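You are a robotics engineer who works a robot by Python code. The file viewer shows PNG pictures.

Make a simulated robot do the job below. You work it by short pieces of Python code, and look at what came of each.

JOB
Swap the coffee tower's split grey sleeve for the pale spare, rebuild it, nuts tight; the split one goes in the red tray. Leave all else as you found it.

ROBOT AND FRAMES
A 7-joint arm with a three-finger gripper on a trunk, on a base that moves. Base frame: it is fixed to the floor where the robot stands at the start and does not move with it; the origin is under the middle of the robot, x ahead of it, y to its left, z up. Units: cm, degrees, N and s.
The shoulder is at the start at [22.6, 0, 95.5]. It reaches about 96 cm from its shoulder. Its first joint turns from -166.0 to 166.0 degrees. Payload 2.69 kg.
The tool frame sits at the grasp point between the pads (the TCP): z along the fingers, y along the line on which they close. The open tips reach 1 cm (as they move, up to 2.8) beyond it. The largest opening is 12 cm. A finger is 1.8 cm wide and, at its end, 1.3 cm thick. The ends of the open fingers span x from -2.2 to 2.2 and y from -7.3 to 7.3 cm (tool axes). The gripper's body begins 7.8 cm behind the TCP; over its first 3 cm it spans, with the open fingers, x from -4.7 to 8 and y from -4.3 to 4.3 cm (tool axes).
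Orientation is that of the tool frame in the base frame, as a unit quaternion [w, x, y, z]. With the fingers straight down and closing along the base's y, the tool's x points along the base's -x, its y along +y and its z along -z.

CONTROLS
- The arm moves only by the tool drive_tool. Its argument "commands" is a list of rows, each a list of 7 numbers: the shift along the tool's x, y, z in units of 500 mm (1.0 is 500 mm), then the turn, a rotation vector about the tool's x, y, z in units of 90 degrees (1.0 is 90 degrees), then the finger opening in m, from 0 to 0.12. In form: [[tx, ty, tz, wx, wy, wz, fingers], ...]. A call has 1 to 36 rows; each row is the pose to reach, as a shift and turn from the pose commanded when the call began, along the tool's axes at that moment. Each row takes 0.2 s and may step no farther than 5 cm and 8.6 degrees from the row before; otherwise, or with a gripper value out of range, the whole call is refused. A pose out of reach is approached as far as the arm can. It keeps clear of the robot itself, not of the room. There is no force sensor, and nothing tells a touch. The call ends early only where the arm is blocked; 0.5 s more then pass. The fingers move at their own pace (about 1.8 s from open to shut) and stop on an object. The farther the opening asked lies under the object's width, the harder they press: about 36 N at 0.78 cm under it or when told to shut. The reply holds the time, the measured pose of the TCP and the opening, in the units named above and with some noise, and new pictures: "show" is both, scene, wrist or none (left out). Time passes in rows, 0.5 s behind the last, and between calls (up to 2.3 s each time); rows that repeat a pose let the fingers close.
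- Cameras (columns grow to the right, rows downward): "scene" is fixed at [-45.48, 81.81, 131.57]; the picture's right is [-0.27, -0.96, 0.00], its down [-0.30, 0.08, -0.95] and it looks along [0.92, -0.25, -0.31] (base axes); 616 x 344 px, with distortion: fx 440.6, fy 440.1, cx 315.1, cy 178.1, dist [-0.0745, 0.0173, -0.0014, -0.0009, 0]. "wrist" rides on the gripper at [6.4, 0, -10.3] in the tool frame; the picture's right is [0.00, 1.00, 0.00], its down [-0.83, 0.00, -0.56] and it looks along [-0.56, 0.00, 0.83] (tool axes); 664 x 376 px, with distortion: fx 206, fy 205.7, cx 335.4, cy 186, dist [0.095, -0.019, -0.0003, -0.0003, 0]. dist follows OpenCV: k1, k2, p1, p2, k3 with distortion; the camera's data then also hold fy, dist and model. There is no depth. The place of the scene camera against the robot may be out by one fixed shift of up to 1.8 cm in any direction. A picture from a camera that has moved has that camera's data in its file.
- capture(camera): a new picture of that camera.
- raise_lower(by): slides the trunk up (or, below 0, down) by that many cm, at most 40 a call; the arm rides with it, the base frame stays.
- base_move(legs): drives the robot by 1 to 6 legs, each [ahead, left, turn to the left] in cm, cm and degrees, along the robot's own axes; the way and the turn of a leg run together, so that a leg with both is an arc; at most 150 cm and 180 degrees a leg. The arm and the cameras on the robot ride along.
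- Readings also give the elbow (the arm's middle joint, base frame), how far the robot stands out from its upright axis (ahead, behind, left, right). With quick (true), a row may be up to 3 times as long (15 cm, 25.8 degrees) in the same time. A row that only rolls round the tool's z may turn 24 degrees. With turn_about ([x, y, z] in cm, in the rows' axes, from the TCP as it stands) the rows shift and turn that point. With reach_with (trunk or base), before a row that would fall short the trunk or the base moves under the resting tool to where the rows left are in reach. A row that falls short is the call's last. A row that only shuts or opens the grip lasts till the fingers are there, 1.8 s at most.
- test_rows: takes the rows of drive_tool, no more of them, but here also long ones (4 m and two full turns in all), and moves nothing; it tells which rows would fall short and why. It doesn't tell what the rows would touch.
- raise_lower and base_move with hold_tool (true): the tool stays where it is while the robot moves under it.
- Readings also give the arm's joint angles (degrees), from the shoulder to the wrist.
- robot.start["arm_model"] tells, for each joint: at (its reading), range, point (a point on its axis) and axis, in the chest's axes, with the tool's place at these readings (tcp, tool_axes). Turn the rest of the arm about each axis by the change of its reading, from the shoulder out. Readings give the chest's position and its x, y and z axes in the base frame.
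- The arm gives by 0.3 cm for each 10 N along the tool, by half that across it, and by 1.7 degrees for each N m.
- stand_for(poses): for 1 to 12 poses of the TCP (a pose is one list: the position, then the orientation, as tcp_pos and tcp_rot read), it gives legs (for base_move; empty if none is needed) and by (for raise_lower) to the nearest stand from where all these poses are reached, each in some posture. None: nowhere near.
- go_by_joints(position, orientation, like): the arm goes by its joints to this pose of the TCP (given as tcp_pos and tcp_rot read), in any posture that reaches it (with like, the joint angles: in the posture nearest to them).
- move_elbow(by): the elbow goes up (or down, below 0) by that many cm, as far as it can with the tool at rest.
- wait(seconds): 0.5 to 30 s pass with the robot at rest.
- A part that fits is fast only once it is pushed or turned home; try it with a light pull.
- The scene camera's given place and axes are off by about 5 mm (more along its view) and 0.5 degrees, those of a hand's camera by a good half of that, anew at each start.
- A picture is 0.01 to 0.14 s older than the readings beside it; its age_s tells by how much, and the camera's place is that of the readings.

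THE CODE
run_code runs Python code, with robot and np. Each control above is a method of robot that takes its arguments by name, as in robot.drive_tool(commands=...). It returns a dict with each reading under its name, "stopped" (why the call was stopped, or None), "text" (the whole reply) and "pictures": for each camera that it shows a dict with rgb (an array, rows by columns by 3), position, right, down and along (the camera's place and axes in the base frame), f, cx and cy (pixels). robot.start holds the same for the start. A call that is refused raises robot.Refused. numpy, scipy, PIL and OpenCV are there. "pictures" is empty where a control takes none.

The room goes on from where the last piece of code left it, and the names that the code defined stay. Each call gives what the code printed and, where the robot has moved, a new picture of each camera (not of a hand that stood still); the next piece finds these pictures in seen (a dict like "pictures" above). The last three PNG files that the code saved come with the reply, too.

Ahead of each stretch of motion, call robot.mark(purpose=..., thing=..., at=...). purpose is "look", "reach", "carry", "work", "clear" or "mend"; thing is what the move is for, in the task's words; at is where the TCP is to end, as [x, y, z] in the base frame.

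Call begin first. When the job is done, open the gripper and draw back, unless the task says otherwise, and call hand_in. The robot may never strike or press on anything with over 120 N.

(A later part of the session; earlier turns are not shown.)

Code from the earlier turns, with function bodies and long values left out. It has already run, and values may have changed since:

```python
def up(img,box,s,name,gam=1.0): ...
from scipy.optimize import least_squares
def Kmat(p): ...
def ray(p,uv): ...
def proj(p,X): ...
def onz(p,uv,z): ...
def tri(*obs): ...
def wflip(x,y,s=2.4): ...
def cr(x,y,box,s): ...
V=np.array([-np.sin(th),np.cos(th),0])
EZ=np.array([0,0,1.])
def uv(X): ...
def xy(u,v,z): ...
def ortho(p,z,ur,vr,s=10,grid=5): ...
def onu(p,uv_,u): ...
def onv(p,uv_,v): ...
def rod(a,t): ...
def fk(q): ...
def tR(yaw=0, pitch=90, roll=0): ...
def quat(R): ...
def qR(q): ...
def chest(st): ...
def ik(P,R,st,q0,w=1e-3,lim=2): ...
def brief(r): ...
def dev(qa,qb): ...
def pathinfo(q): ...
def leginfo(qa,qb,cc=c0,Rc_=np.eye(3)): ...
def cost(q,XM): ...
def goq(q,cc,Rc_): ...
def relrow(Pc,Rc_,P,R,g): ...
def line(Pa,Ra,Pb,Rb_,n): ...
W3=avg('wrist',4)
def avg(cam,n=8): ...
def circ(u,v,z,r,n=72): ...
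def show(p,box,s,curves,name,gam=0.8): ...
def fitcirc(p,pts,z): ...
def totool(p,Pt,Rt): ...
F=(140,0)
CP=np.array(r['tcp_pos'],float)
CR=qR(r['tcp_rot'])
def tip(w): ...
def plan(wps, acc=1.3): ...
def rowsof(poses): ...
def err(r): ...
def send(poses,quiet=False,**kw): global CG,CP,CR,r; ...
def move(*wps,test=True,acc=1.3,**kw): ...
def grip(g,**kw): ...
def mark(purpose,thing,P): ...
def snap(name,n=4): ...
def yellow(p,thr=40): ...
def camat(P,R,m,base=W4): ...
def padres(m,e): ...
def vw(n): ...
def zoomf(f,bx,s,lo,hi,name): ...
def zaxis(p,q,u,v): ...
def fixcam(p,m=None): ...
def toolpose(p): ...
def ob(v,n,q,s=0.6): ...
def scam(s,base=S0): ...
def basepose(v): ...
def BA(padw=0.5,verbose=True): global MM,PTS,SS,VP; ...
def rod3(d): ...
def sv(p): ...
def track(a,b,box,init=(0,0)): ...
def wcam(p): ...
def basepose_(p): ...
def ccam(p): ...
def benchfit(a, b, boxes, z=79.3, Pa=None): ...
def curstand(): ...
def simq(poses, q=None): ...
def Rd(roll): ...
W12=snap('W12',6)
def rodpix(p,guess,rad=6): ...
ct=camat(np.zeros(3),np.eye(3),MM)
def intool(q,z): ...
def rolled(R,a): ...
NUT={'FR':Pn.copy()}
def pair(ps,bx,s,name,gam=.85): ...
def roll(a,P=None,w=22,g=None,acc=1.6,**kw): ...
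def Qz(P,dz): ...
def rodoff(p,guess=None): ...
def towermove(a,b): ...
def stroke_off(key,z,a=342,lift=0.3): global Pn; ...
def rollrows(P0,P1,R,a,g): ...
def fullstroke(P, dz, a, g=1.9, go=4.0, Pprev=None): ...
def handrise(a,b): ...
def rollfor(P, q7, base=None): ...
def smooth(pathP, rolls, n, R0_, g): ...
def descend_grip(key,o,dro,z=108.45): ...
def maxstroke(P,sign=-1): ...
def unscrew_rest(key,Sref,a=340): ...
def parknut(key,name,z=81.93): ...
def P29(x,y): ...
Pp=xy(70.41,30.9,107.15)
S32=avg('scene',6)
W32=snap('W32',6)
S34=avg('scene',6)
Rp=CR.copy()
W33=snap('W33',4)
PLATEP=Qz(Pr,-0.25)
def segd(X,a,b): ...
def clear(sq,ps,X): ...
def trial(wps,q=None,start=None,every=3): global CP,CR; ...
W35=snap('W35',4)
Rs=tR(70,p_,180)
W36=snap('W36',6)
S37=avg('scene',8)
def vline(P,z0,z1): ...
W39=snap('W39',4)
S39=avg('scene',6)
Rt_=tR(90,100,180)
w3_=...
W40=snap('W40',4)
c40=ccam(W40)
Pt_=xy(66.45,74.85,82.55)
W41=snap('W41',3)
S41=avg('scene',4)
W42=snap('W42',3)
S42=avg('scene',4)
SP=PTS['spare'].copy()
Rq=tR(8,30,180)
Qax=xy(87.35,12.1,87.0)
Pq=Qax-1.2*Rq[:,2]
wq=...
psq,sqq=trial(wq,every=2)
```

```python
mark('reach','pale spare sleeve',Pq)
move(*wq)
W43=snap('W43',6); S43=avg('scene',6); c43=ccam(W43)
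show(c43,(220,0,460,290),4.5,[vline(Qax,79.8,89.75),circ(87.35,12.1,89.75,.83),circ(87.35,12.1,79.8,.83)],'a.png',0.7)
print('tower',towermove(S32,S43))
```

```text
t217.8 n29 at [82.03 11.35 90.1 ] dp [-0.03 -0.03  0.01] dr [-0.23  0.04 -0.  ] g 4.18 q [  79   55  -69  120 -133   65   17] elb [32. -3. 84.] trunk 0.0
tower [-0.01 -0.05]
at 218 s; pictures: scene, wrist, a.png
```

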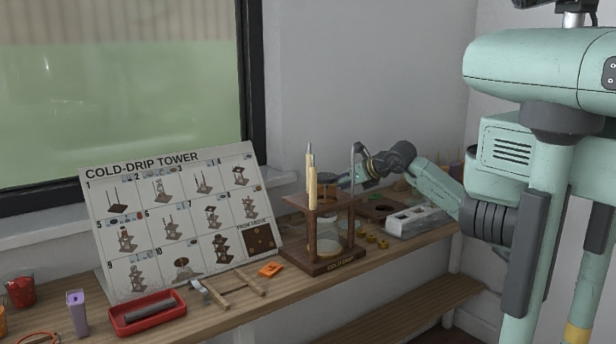

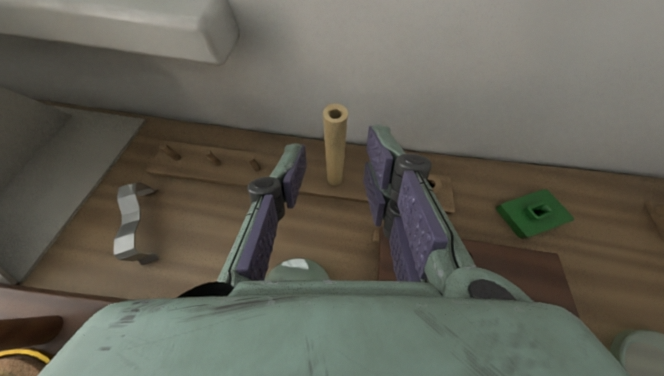

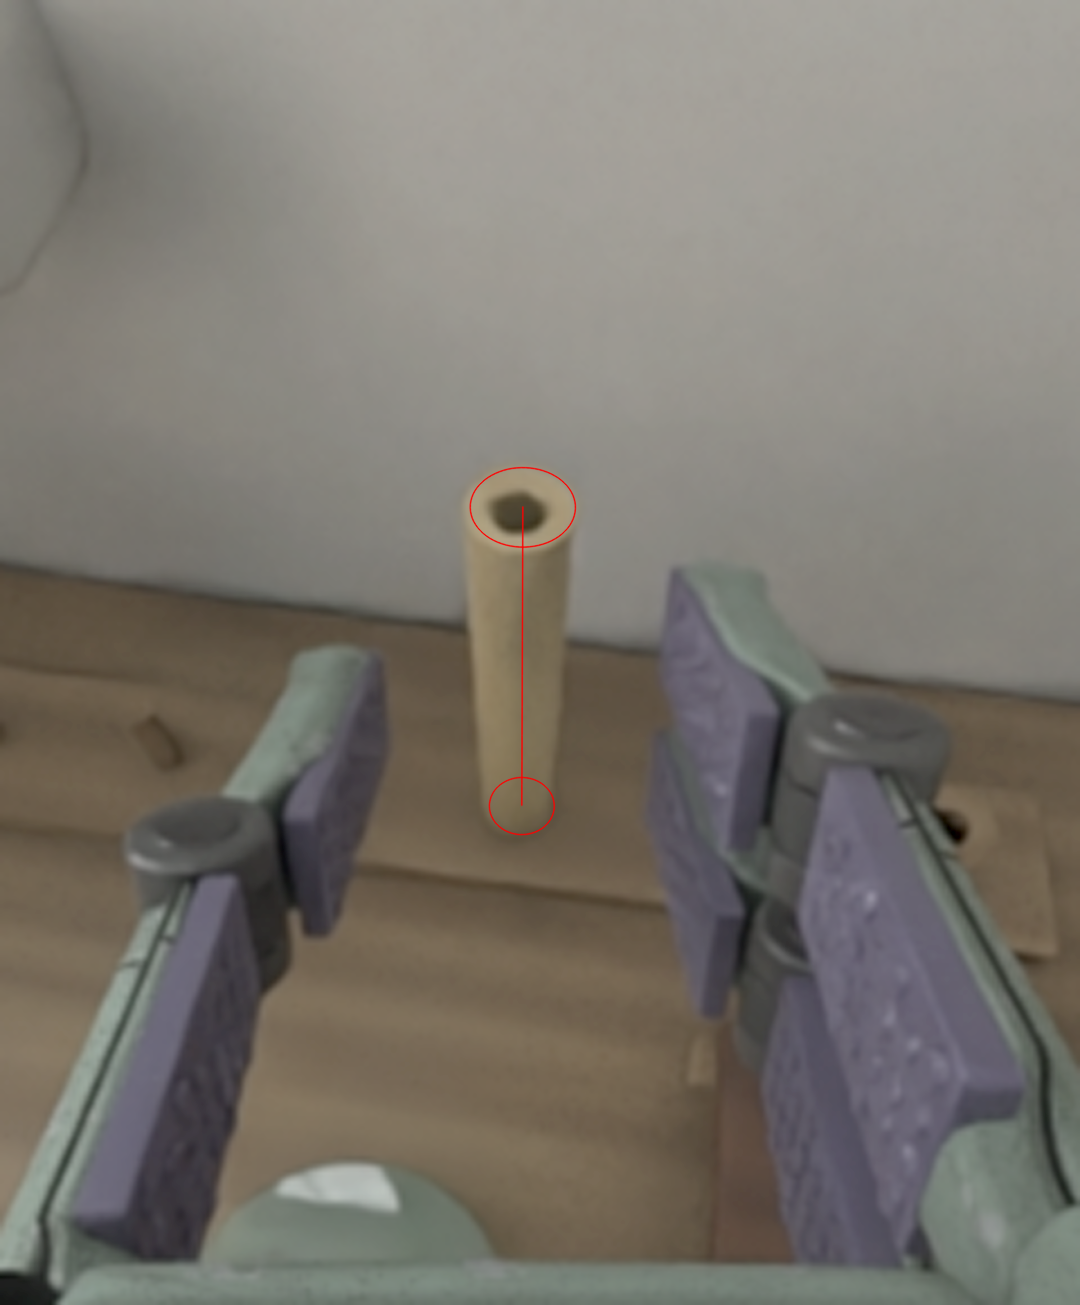

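```python
Pq=Pq+Rq@np.array([0,-0.05,0])
move(dict(P=Pq,v=1.8,g=3.6),test=False)
W44=snap('W44',4)
grip(0.9)
W45=snap('W45',4)
Rq2=tR(70,30,180)
mark('carry','pale spare sleeve, onto the front right rod',xy(61.9,23.9,102.4))
move(dict(P=Qz(Pq,4.5),v=1.6),test=False)
W46=snap('W46',6)
pair([W44,W45,W46],(270,40,400,280),4,'a.png',.7)
print(track(W44,W45,(318,118,352,150)),track(W45,W46,(318,118,352,150)))
```

```text
t219.1 n4 at [86.31 12.   87.6 ] dp [ 0.26  0.03 -0.14] dr [-0.23  0.04 -0.  ] g 3.55 q [  74   55  -70  112 -136   61   16] elb [35. -2. 84.] trunk 0.0
t220.0 n1 at [86.31 12.   87.6 ] dp [ 0.24  0.06 -0.11] dr [-0.33  0.05 -0.06] g 1.75 q [  74   55  -70  112 -136   61   17] elb [35. -2. 84.] trunk 0.0
t221.2 n4 at [86.31 12.   92.1 ] dp [ 0.13 -0.1   0.16] dr [-0.23  0.04 -0.  ] g 1.75 q [  72   59  -66  112 -132   64   18] elb [37. -2. 86.] trunk 0.0
(array([-1.36, -0.25], dtype=float32), 0.984) (array([-0.04,  0.01], dtype=float32), 0.985)
at 221 s; pictures: scene, wrist, a.png
```

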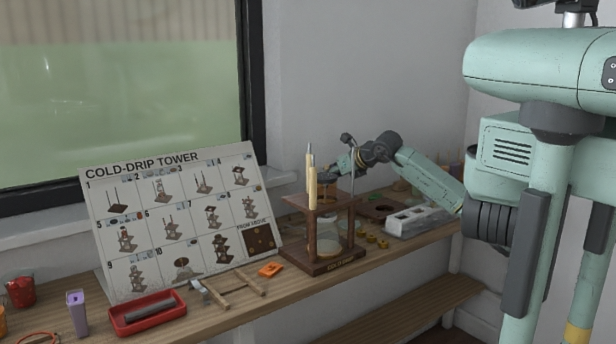

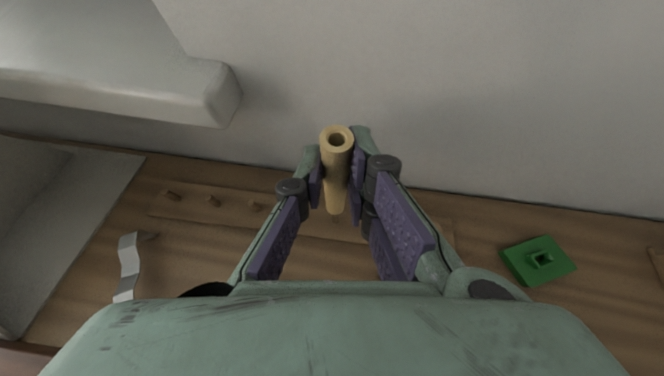

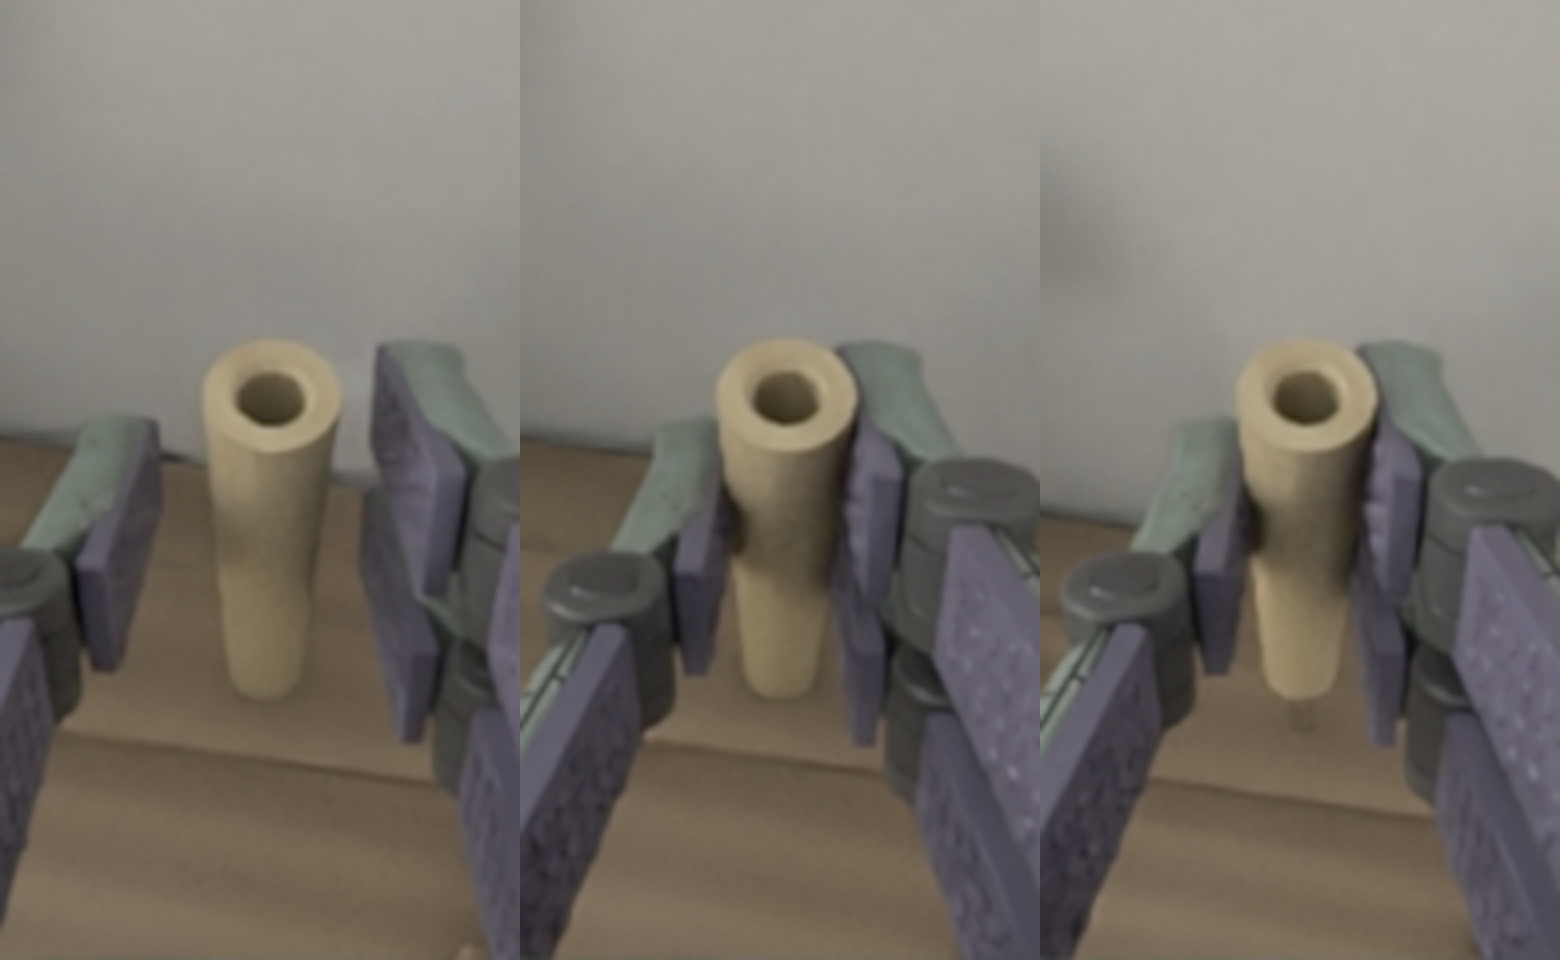

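```python
c45=ccam(W45); qtop=cr(1307-1040,395,(270,40),4)
for z in (89.7,89.85): X=onz(c45,qtop,z); print(uv(X),uv(X-W45['CP']), np.linalg.norm(proj(c45,X+.87*Rq[:,1])-proj(c45,X-.87*Rq[:,1])))
Stop=Rq.T@(onz(c45,qtop,89.83)-W45['CP'])       # top centre in the tool frame
Sbot=Stop+Rq.T@(-9.93*EZ); print(Stop,Sbot)
rodxy=NUT['FR']+Rs@np.array([0,-0.03,0]); tgt=np.r_[rodxy[:2],108.0]
Ph=tgt-Rq2@Sbot; print(uv(Ph))
wv=[dict(P=xy(82,12,104),b=5),dict(P=xy(68,17,117.5),R=tR(55,30,180),b=5),dict(P=Qz(Ph,1.5),R=Rq2,b=1.2,v=3),dict(P=Ph,v=1)]
trial(wv,every=3)
move(*wv)
W47=snap('W47',6); S47=avg('scene',24)
pair([W39,W47],(305,170,365,260),10,'a.png'); pair([S39,S47],(338,125,370,165),24,'b.png')
```

```text
[87.36 12.11 89.7 ] [1.04 0.11 2.1 ] 33.690497472870206
[87.23 12.1  89.85] [0.92 0.09 2.25] 34.29580948367783
[ 2.4   0.04 -0.3 ] [-6.2   0.04  4.66]
[ 61.84  24.04 115.7 ]
   [86.  12.  92.9] [  72   60  -65  113 -132   65   19] elb [37. -3. 87.] 0.0
   [ 82.6  12.1 101.8] [  72   68  -57  117 -123   73   22] elb [37. -5. 92.] 0.0
   [ 75.8  14.2 110. ] [ 75  73 -46 115 -94  77   4] elb [36. -7. 96.] 0.0
   [ 68.7  17.1 116.3] [ 72  77 -36 108 -69  87 -11] elb [37. -7. 98.] 0.0
   [ 62.5  23.3 117.2] [ 68  77 -33 112 -58  90 -13] elb [39. -6. 98.] 0.0
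   [ 61.8  24.  115.7] [ 69  75 -34 115 -57  90 -14] elb [39. -6. 97.] 0.0
rows 15 clear tower [24.7  9.5  7.5] sheet [45.4 27.5 20.8] jar [13.2  6.  11.5]
t224.7 n15 at [ 61.84  24.04 115.7 ] dp [0.11 0.   0.07] dr [-0.14  0.07 -0.08] g 1.75 q [ 68  75 -33 114 -58  90 -14] elb [39. -5. 97.] trunk 0.0
at 225 s; pictures: scene, wrist, a.png, b.png
```

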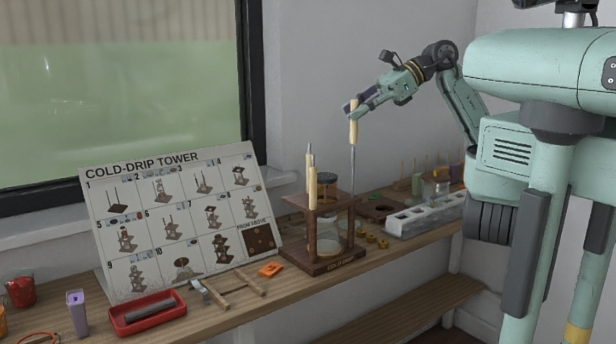

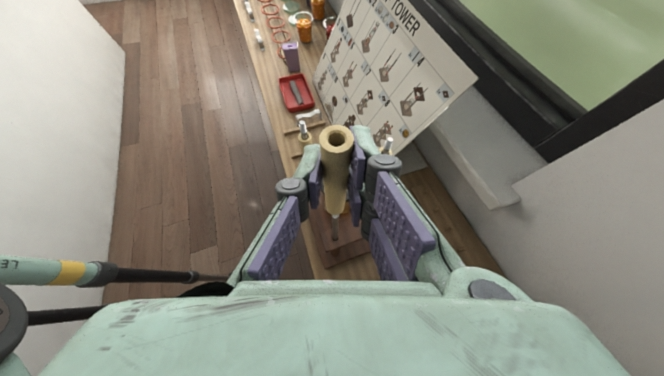

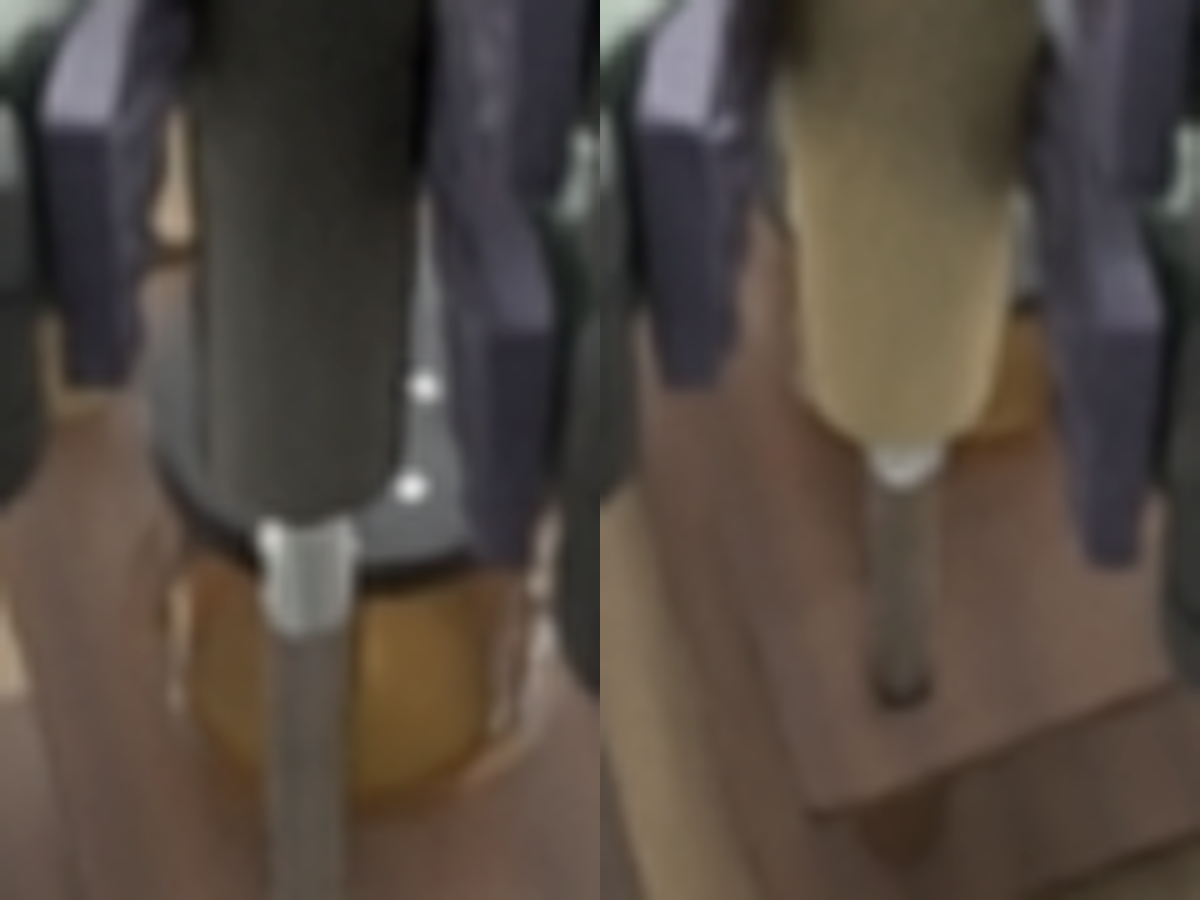

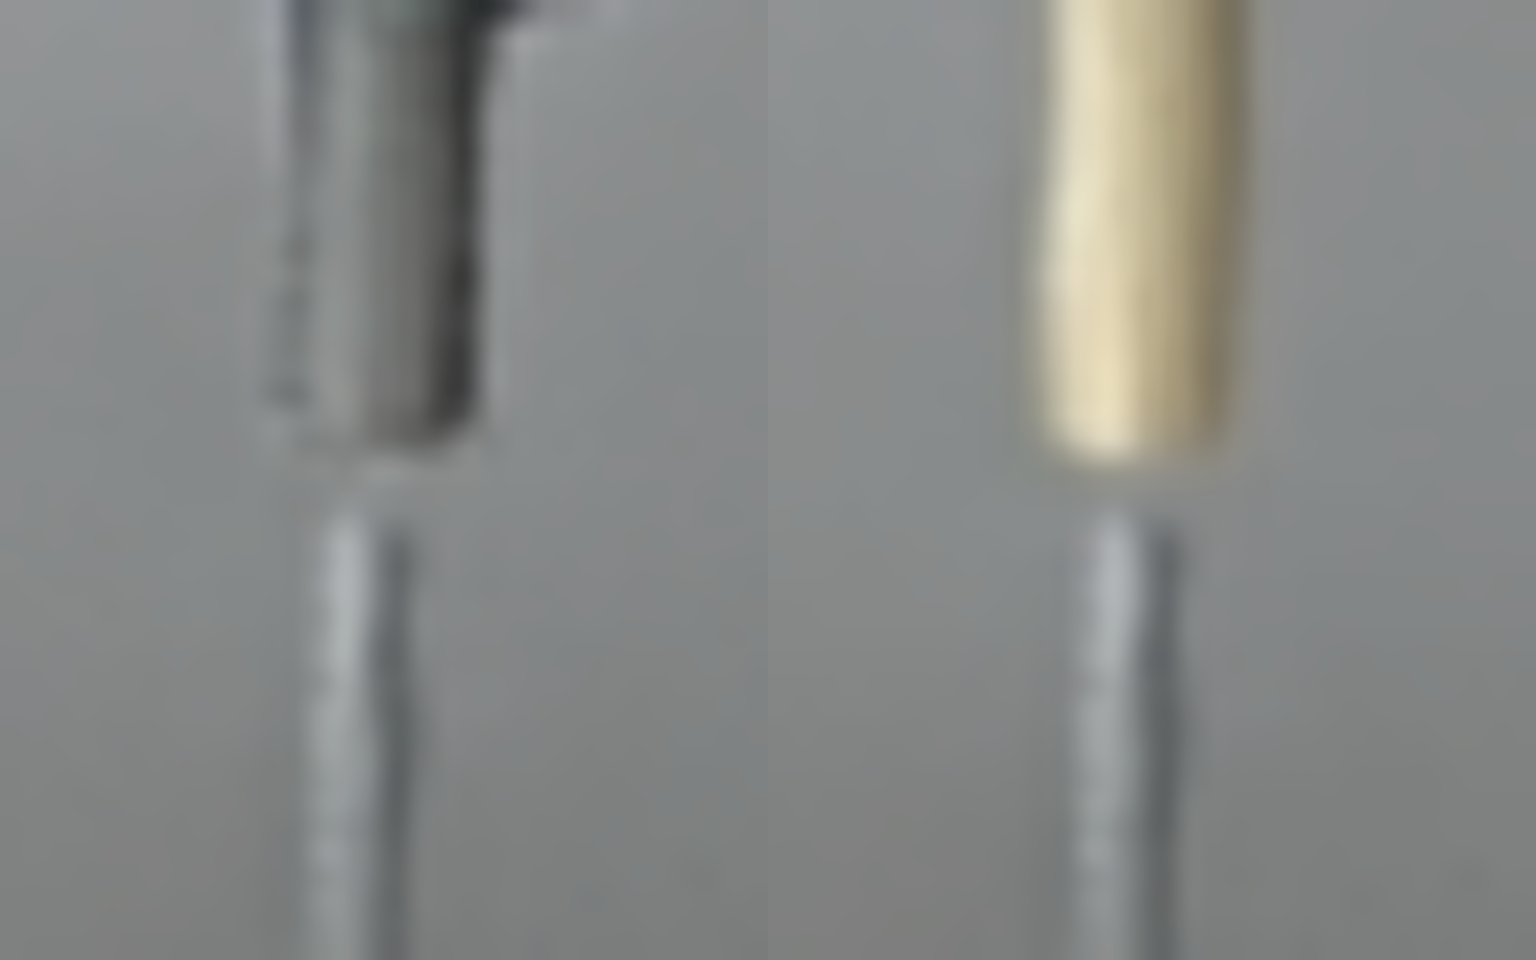

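```python
Ph=Ph+xy(0.04,-0.037,0)
move(dict(P=Qz(Ph,-1.6),v=0.6),test=False)
W48=snap('W48',4); S48=avg('scene',8)
def track_s(a,b,bx,init=(0,0)): d,cc=track(a,b,bx,init); return np.round(d,2),cc
print('hand',track_s(S47,S48,(375,62,415,95),(0,6.5)),'expected',proj(sv(S47),CP-12*CR[:,2])-proj(sv(S47),Ph-12*CR[:,2]),'in hand',track_s(W47,W48,(322,126,350,150)),'tower',towermove(S43,S48))
pair([S47,S48],(338,125,370,165),16,'b.png')
```

```text
t225.7 n3 at [ 61.88  24.   114.1 ] dp [-0.03  0.04  0.01] dr [-0.25  0.09 -0.19] g 1.75 q [ 69  72 -34 116 -59  90 -14] elb [38. -6. 95.] trunk 0.0
hand (array([-0.02,  6.79], dtype=float32), 0.965) expected [[-0.39  6.98]] in hand (array([-0.05, -0.01], dtype=float32), 0.998) tower [ 0.01 -0.01]
at 226 s; pictures: scene, wrist, b.png
```

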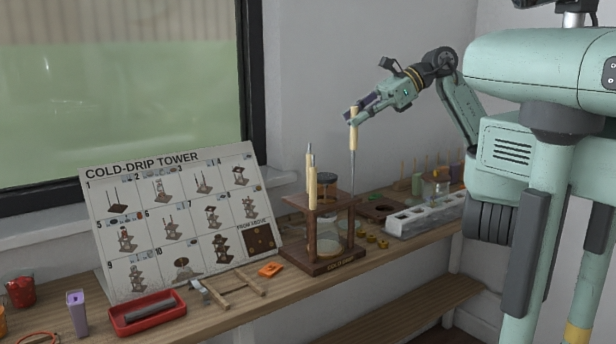

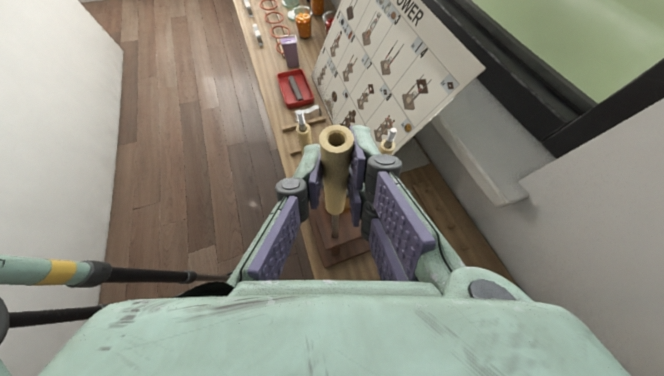

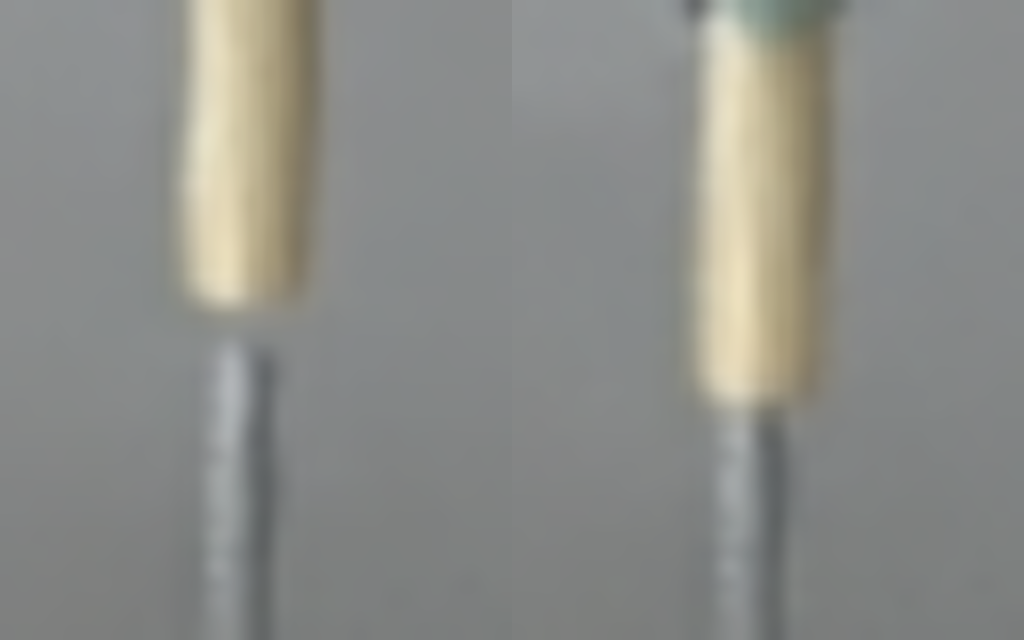

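```python
move(dict(P=Qz(Ph,-12.6),v=2),dict(P=Qz(Ph,-13.65),v=0.6),test=False)
W49=snap('W49',4); S49=avg('scene',8)
print('in hand',track_s(W47,W49,(322,140,350,170)),'tower',towermove(S43,S49))
pair([S37,S49],(295,135,385,215),9,'b.png'); up(W49['rgb'],(220,40,460,290),4,'a.png',.85)
```

```text
t227.9 n9 at [ 61.88  24.   102.05] dp [ 0.02 -0.    0.02] dr [-0.04 -0.16 -0.09] g 1.75 q [ 75  55 -44 126 -68  91 -22] elb [34. -3. 85.] trunk 0.0
in hand (array([-0.44,  0.15], dtype=float32), 0.959) tower [ 0.01 -0.  ]
at 228 s; pictures: scene, wrist, b.png, a.png
```

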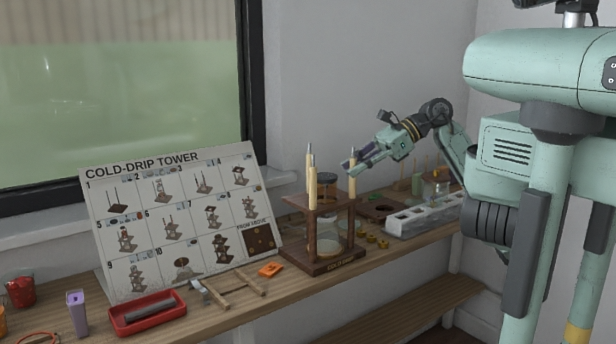

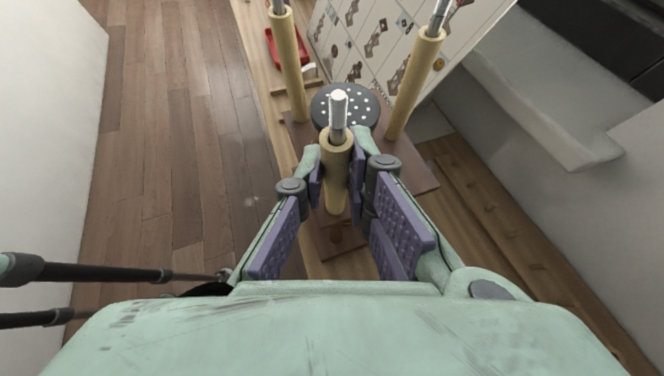

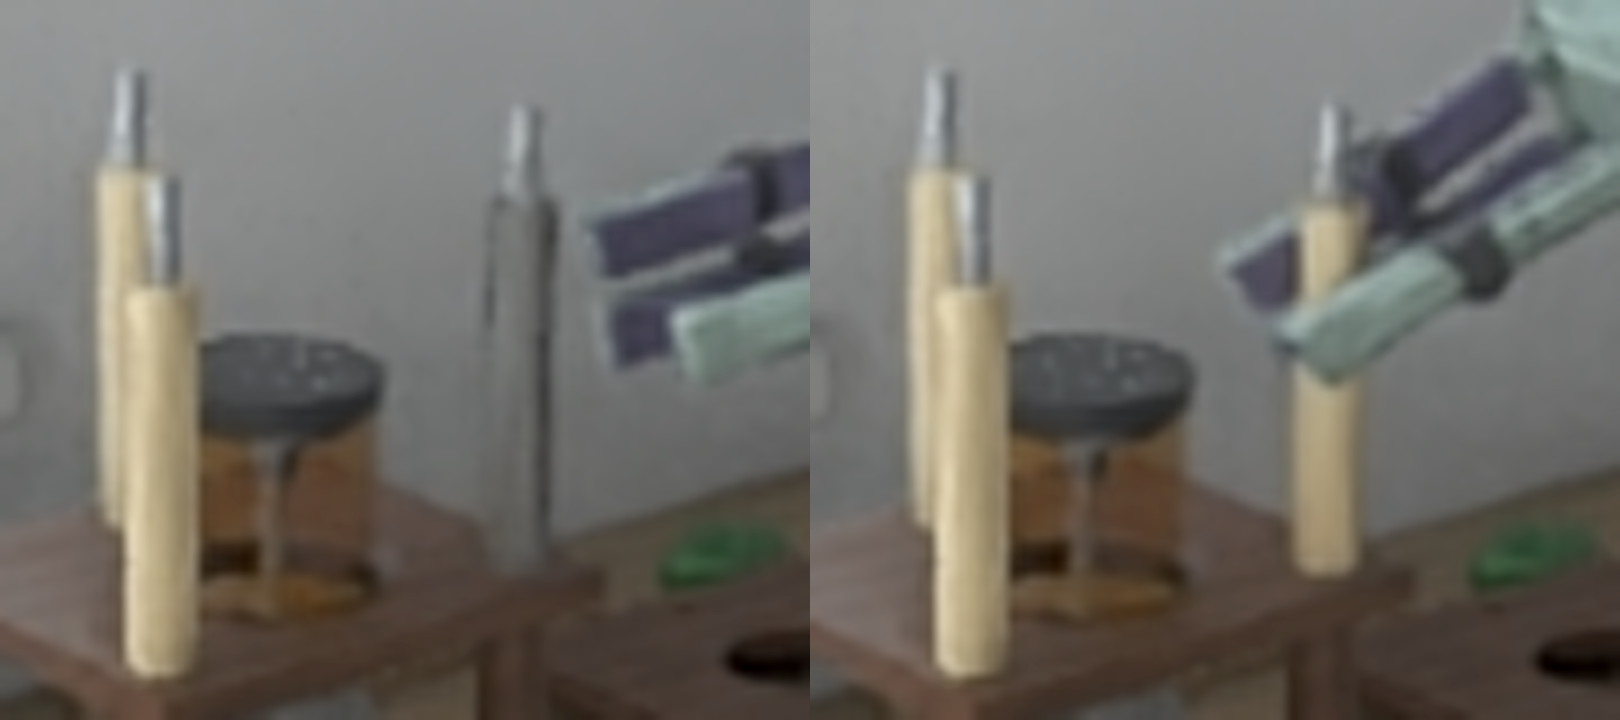

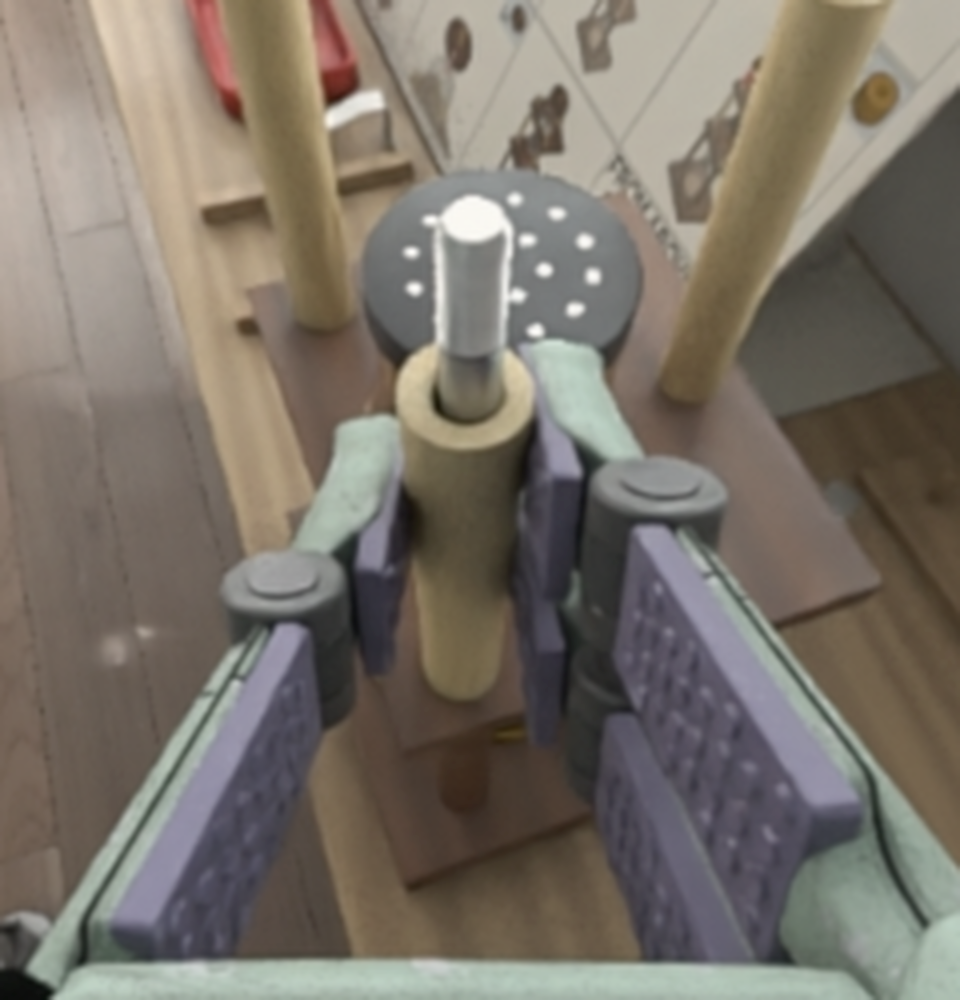

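```python
mark('clear','pale spare sleeve',CP-6*CR[:,2])
grip(4.2)
W50=snap('W50',3); print('sleeve shift',track_s(W49,W50,(324,132,348,156)))
mark('reach','top plate of the coffee tower',PLATEP)
wv=[dict(P=CP-7*CR[:,2],b=3,v=3),dict(P=xy(72,4,103),R=tR(82,72,180),b=6,g=5.8),dict(P=Qz(PLATEP,9),R=Rp,b=3),dict(P=Qz(PLATEP,1.6),v=2.5)]
trial(wv,every=3)
move(*wv)
W51=snap('W51',4); c51=ccam(W51); c35=ccam(W35)
up(W51['rgb'],(80,0,580,290),3,'a.png',0.7)
```

```text
t228.7 n1 at [ 61.88  24.   102.05] dp [ 0.04 -0.02  0.04] dr [-0.04 -0.16 -0.09] g 4.24 q [ 75  55 -44 126 -68  91 -22] elb [34. -3. 85.] trunk 0.0
sleeve shift (array([ 0.2 , -0.86], dtype=float32), 0.968)
   [ 61.6  23.3 102.5] [ 75  55 -43 125 -67  92 -23] elb [34. -3. 85.] 0.0
   [ 61.8  16.  105.1] [ 76  64 -39 113 -62 102 -29] elb [34. -6. 90.] 0.0
   [ 68.2   8.5 103.8] [ 72  83 -50  92 -68 111 -49] elb [ 37.  -7. 101.] 0.0
   [75.2  2.1 98.5] [ 65  91 -63  75 -85 113 -70] elb [ 42.  -5. 106.] 0.0
   [79.9 -0.7 89.4] [ 60  89 -73  70 -97 105 -81] elb [ 45.  -3. 104.] 0.0
   [79.9 -0.7 84.4] [  61   85  -76   71 -100  102  -81] elb [ 44.  -3. 101.] 0.0
rows 16 clear tower [21.8 16.8  4.8] sheet [45.1 32.2 29.2] jar [9.8 4.9 8.2]
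t232.3 n16 at [79.9  -0.7  84.35] dp [-0.11  0.25 -0.24] dr [-0.06  0.1  -0.21] g 5.74 q [ 62  96 -92  72 -84  90 -80] elb [ 44.  -3. 107.] trunk 0.0
at 232 s; pictures: scene, wrist, a.png
```

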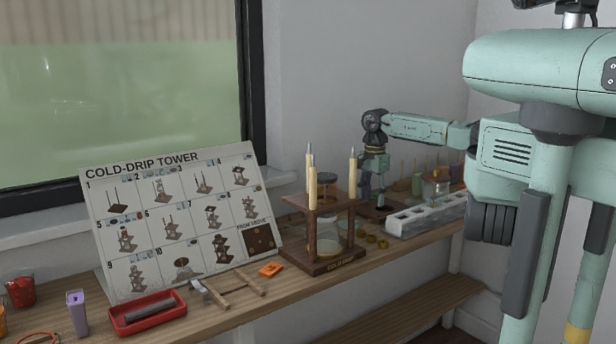

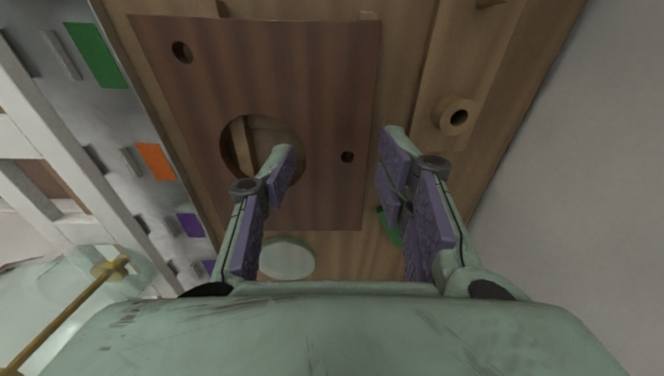

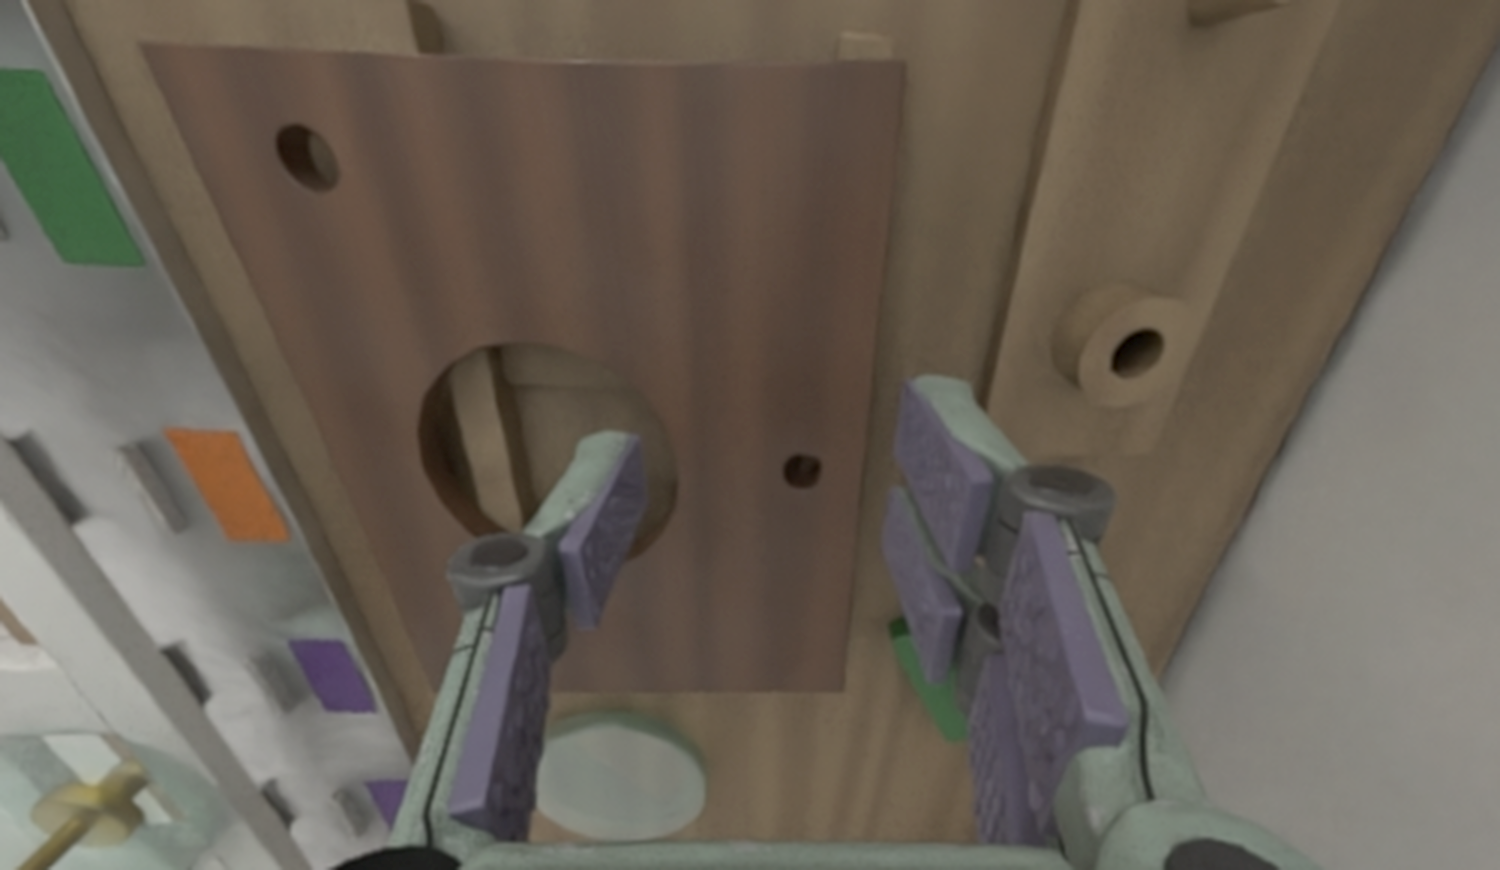

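```python
move(dict(P=PLATEP,v=0.9),test=False)
W52=snap('W52',4)
PB={'holeFL':(140,28,180,66),'holeB':(335,152,360,176),'cornBL':(368,4,396,26),'cornBR':(350,230,372,250),'big':(198,112,262,170)}
def platecmp(a,b,keys=PB):
    X=[];Y=[]
    for k in keys:
        bx=PB[k]; d,cc=track(a,b,bx); q=np.array([(bx[0]+bx[2])/2,(bx[1]+bx[3])/2]); X.append(intool(q,1.7)); Y.append(q+d); print('  ',k,np.round(d,2),cc)
    X=np.array(X);Y=np.array(Y)
    f=lambda x:np.r_[(proj(ct,X@rod3(x[3:]).T+x[:3])-Y).ravel()/.15,x[3:5]/.3]
    s=least_squares(f,np.zeros(6)); return s.x
x=platecmp(W33,W52); print('plate in tool against the first grip',x)
```

```text
t233.2 n3 at [79.9  -0.7  82.75] dp [-0.03  0.15  0.03] dr [-0.06  0.1  -0.21] g 5.74 q [ 62  95 -93  72 -84  89 -80] elb [ 44.  -3. 106.] trunk 0.0
   holeFL [1.47 3.86] 0.992
   holeB [0.06 1.76] 0.991
   cornBL [-0.56  3.47] 0.978
   cornBR [0.66 1.46] 0.99
   big [-0.54  2.44] 0.967
plate in tool against the first grip [-0.1   0.01 -0.04  0.09 -0.37 -0.17]
at 233 s; pictures: scene, wrist
```

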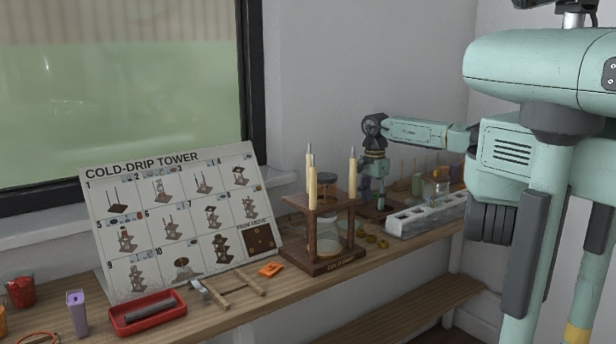

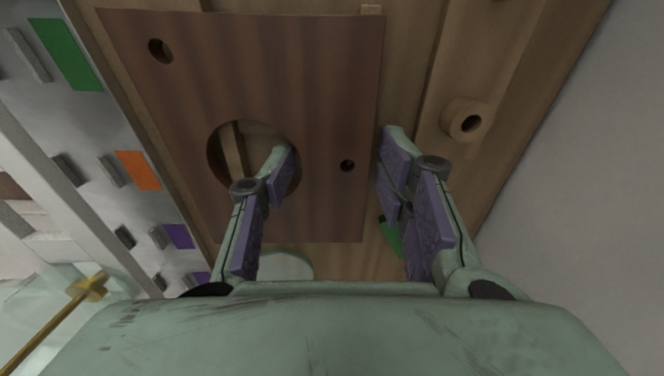

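```python
P=CP+CR@np.array([-0.12,0,0])
send([(P,CR,5.8),(P,CR,3.6)])
W53=snap('W53',4); x=platecmp(W33,W53); print('plate in tool against the first grip',x)
Ph=Qz(Pp,3.2)-Rp@(x[:3]*[1,1,0])
mark('carry','top plate, back onto the three rods',Pp)
move(dict(P=Qz(CP,1.5),v=1.2),dict(P=Qz(CP,14),b=6),dict(P=xy(77,8,111.5),b=6),dict(P=Qz(Ph,1.2)-2*V,b=1.5),dict(P=Ph,v=0.8))
W54=snap('W54',8); S54=avg('scene',16)
x=platecmp(W32,W54); print('plate in tool against the first grip',x)
print('lid dots',track_s(W32,W54,(255,120,285,143)),'tower',towermove(S34,S54))
for n,bx in dict(cornerL=(276,134,292,148),front=(304,144,324,155),cornerR=(354,135,370,147),hand=(300,72,335,98)).items(): print(n,track_s(S34,S54,bx))
pair([W32,W54],(130,0,400,250),3,'a.png',0.8); pair([S34,S54],(272,125,372,170),8,'b.png')
```

```text
t234.3 n2 at [79.9  -0.82 82.75] dp [0.07 0.16 0.02] dr [-0.06  0.1  -0.21] g 4.51 q [ 62  95 -93  71 -84  89 -80] elb [ 44.  -3. 107.] trunk 0.0
   holeFL [-0.22 -0.91] 0.997
   holeB [-0.2  -0.08] 0.997
   cornBL [-0.21 -1.14] 0.99
   cornBR [0.22 0.17] 0.993
   big [-1.53 -0.06] 0.969
plate in tool against the first grip [ 0.05 -0.02 -0.04 -0.03 -0.36 -0.02]
t238.4 n18 at [ 70.43  30.85 110.35] dp [ 0.09 -0.01 -0.01] dr [-0.06  0.1  -0.21] g 4.51 q [ 48 119 -71  90 -60 106 -38] elb [ 47.   6. 122.] trunk 0.0
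   holeFL [-0.03 -0.85] 0.991
   holeB [-0.01  0.11] 0.94
   cornBL [ 1.01 -1.57] 0.991
   cornBR [ 0.94 -0.23] 0.969
   big [-0.08 -1.96] 0.922
plate in tool against the first grip [ 0.03 -0.01 -0.05 -0.82  0.42 -0.01]
lid dots (array([ 0.6 , -1.21], dtype=float32), 0.954) tower [ 0.   -0.03]
cornerL (array([ 0.16, -0.5 ], dtype=float32), 0.98)
front (array([ 0.04, -0.6 ], dtype=float32), 0.984)
cornerR (array([ 0.6 , -0.44], dtype=float32), 0.999)
hand (array([ 0.33, -0.42], dtype=float32), 0.99)
at 238 s; pictures: scene, wrist, a.png, b.png
```

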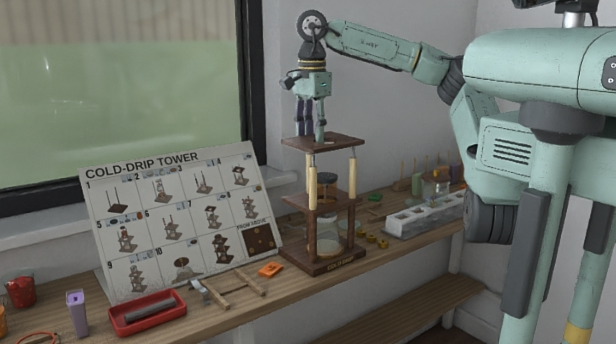

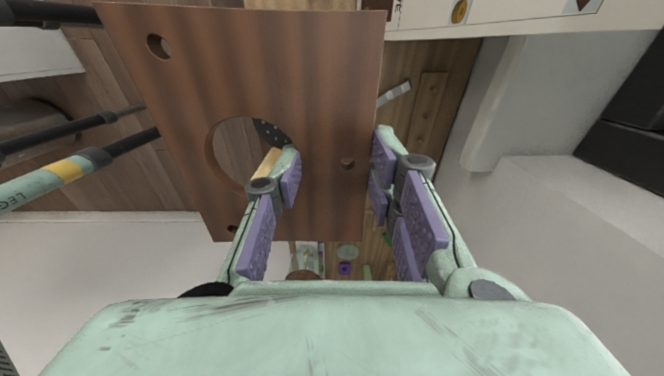

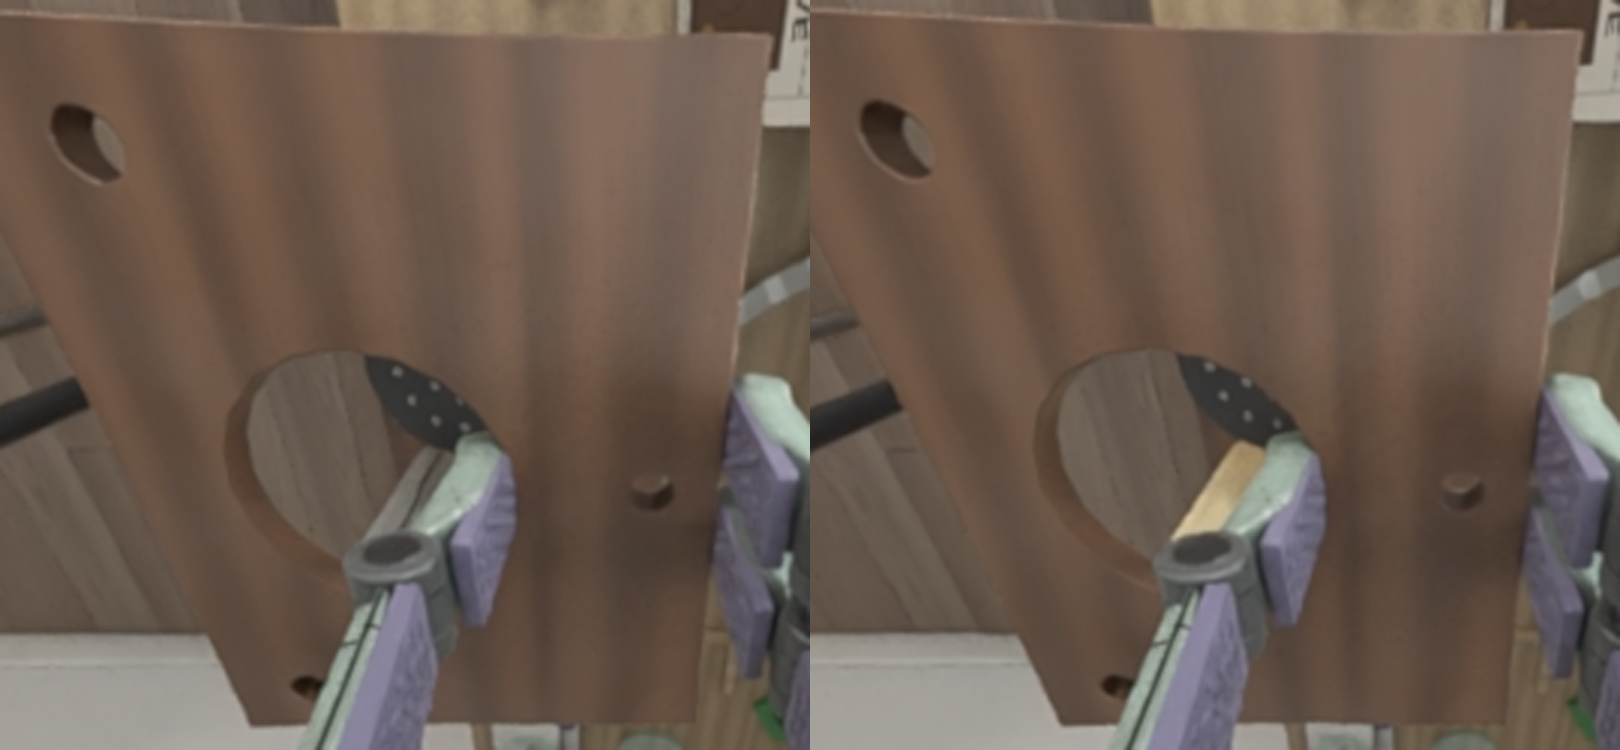

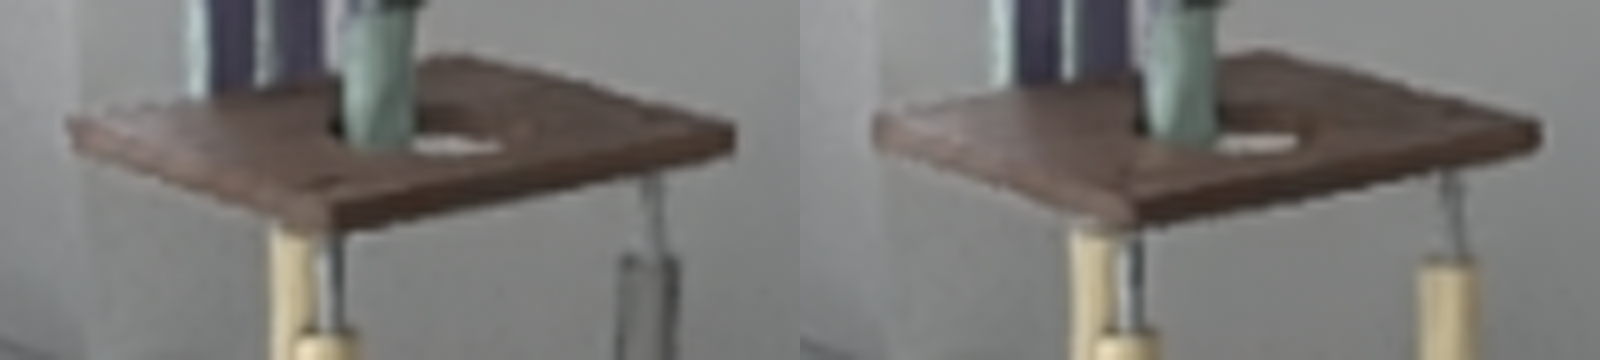

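```python
Ph2=Ph+xy(0.03,0.04,0)
move(dict(P=Qz(Ph2,-1.15),v=0.45),test=False)
W55=snap('W55',4); S55=avg('scene',8)
print('hand came down',handrise(S54,S55),'tower',towermove(S54,S55)); x=platecmp(W54,W55,('cornBL','cornBR','holeFL')); 
pair([W54,W55],(130,0,400,250),3,'a.png',0.8); pair([S54,S55],(272,125,372,170),8,'b.png')
```

```text
t239.4 n3 at [ 70.46  30.89 109.2 ] dp [0.12 0.12 0.  ] dr [-0.06  0.1  -0.21] g 4.51 q [ 48 118 -72  91 -60 105 -38] elb [ 47.   6. 122.] trunk 0.0
hand came down -1.258 tower [-0.01  0.01]
   cornBL [1.41 0.42] 0.971
   cornBR [-0.09  3.58] 0.899
   holeFL [-0.86  0.08] 0.826
at 239 s; pictures: scene, wrist, a.png, b.png
```

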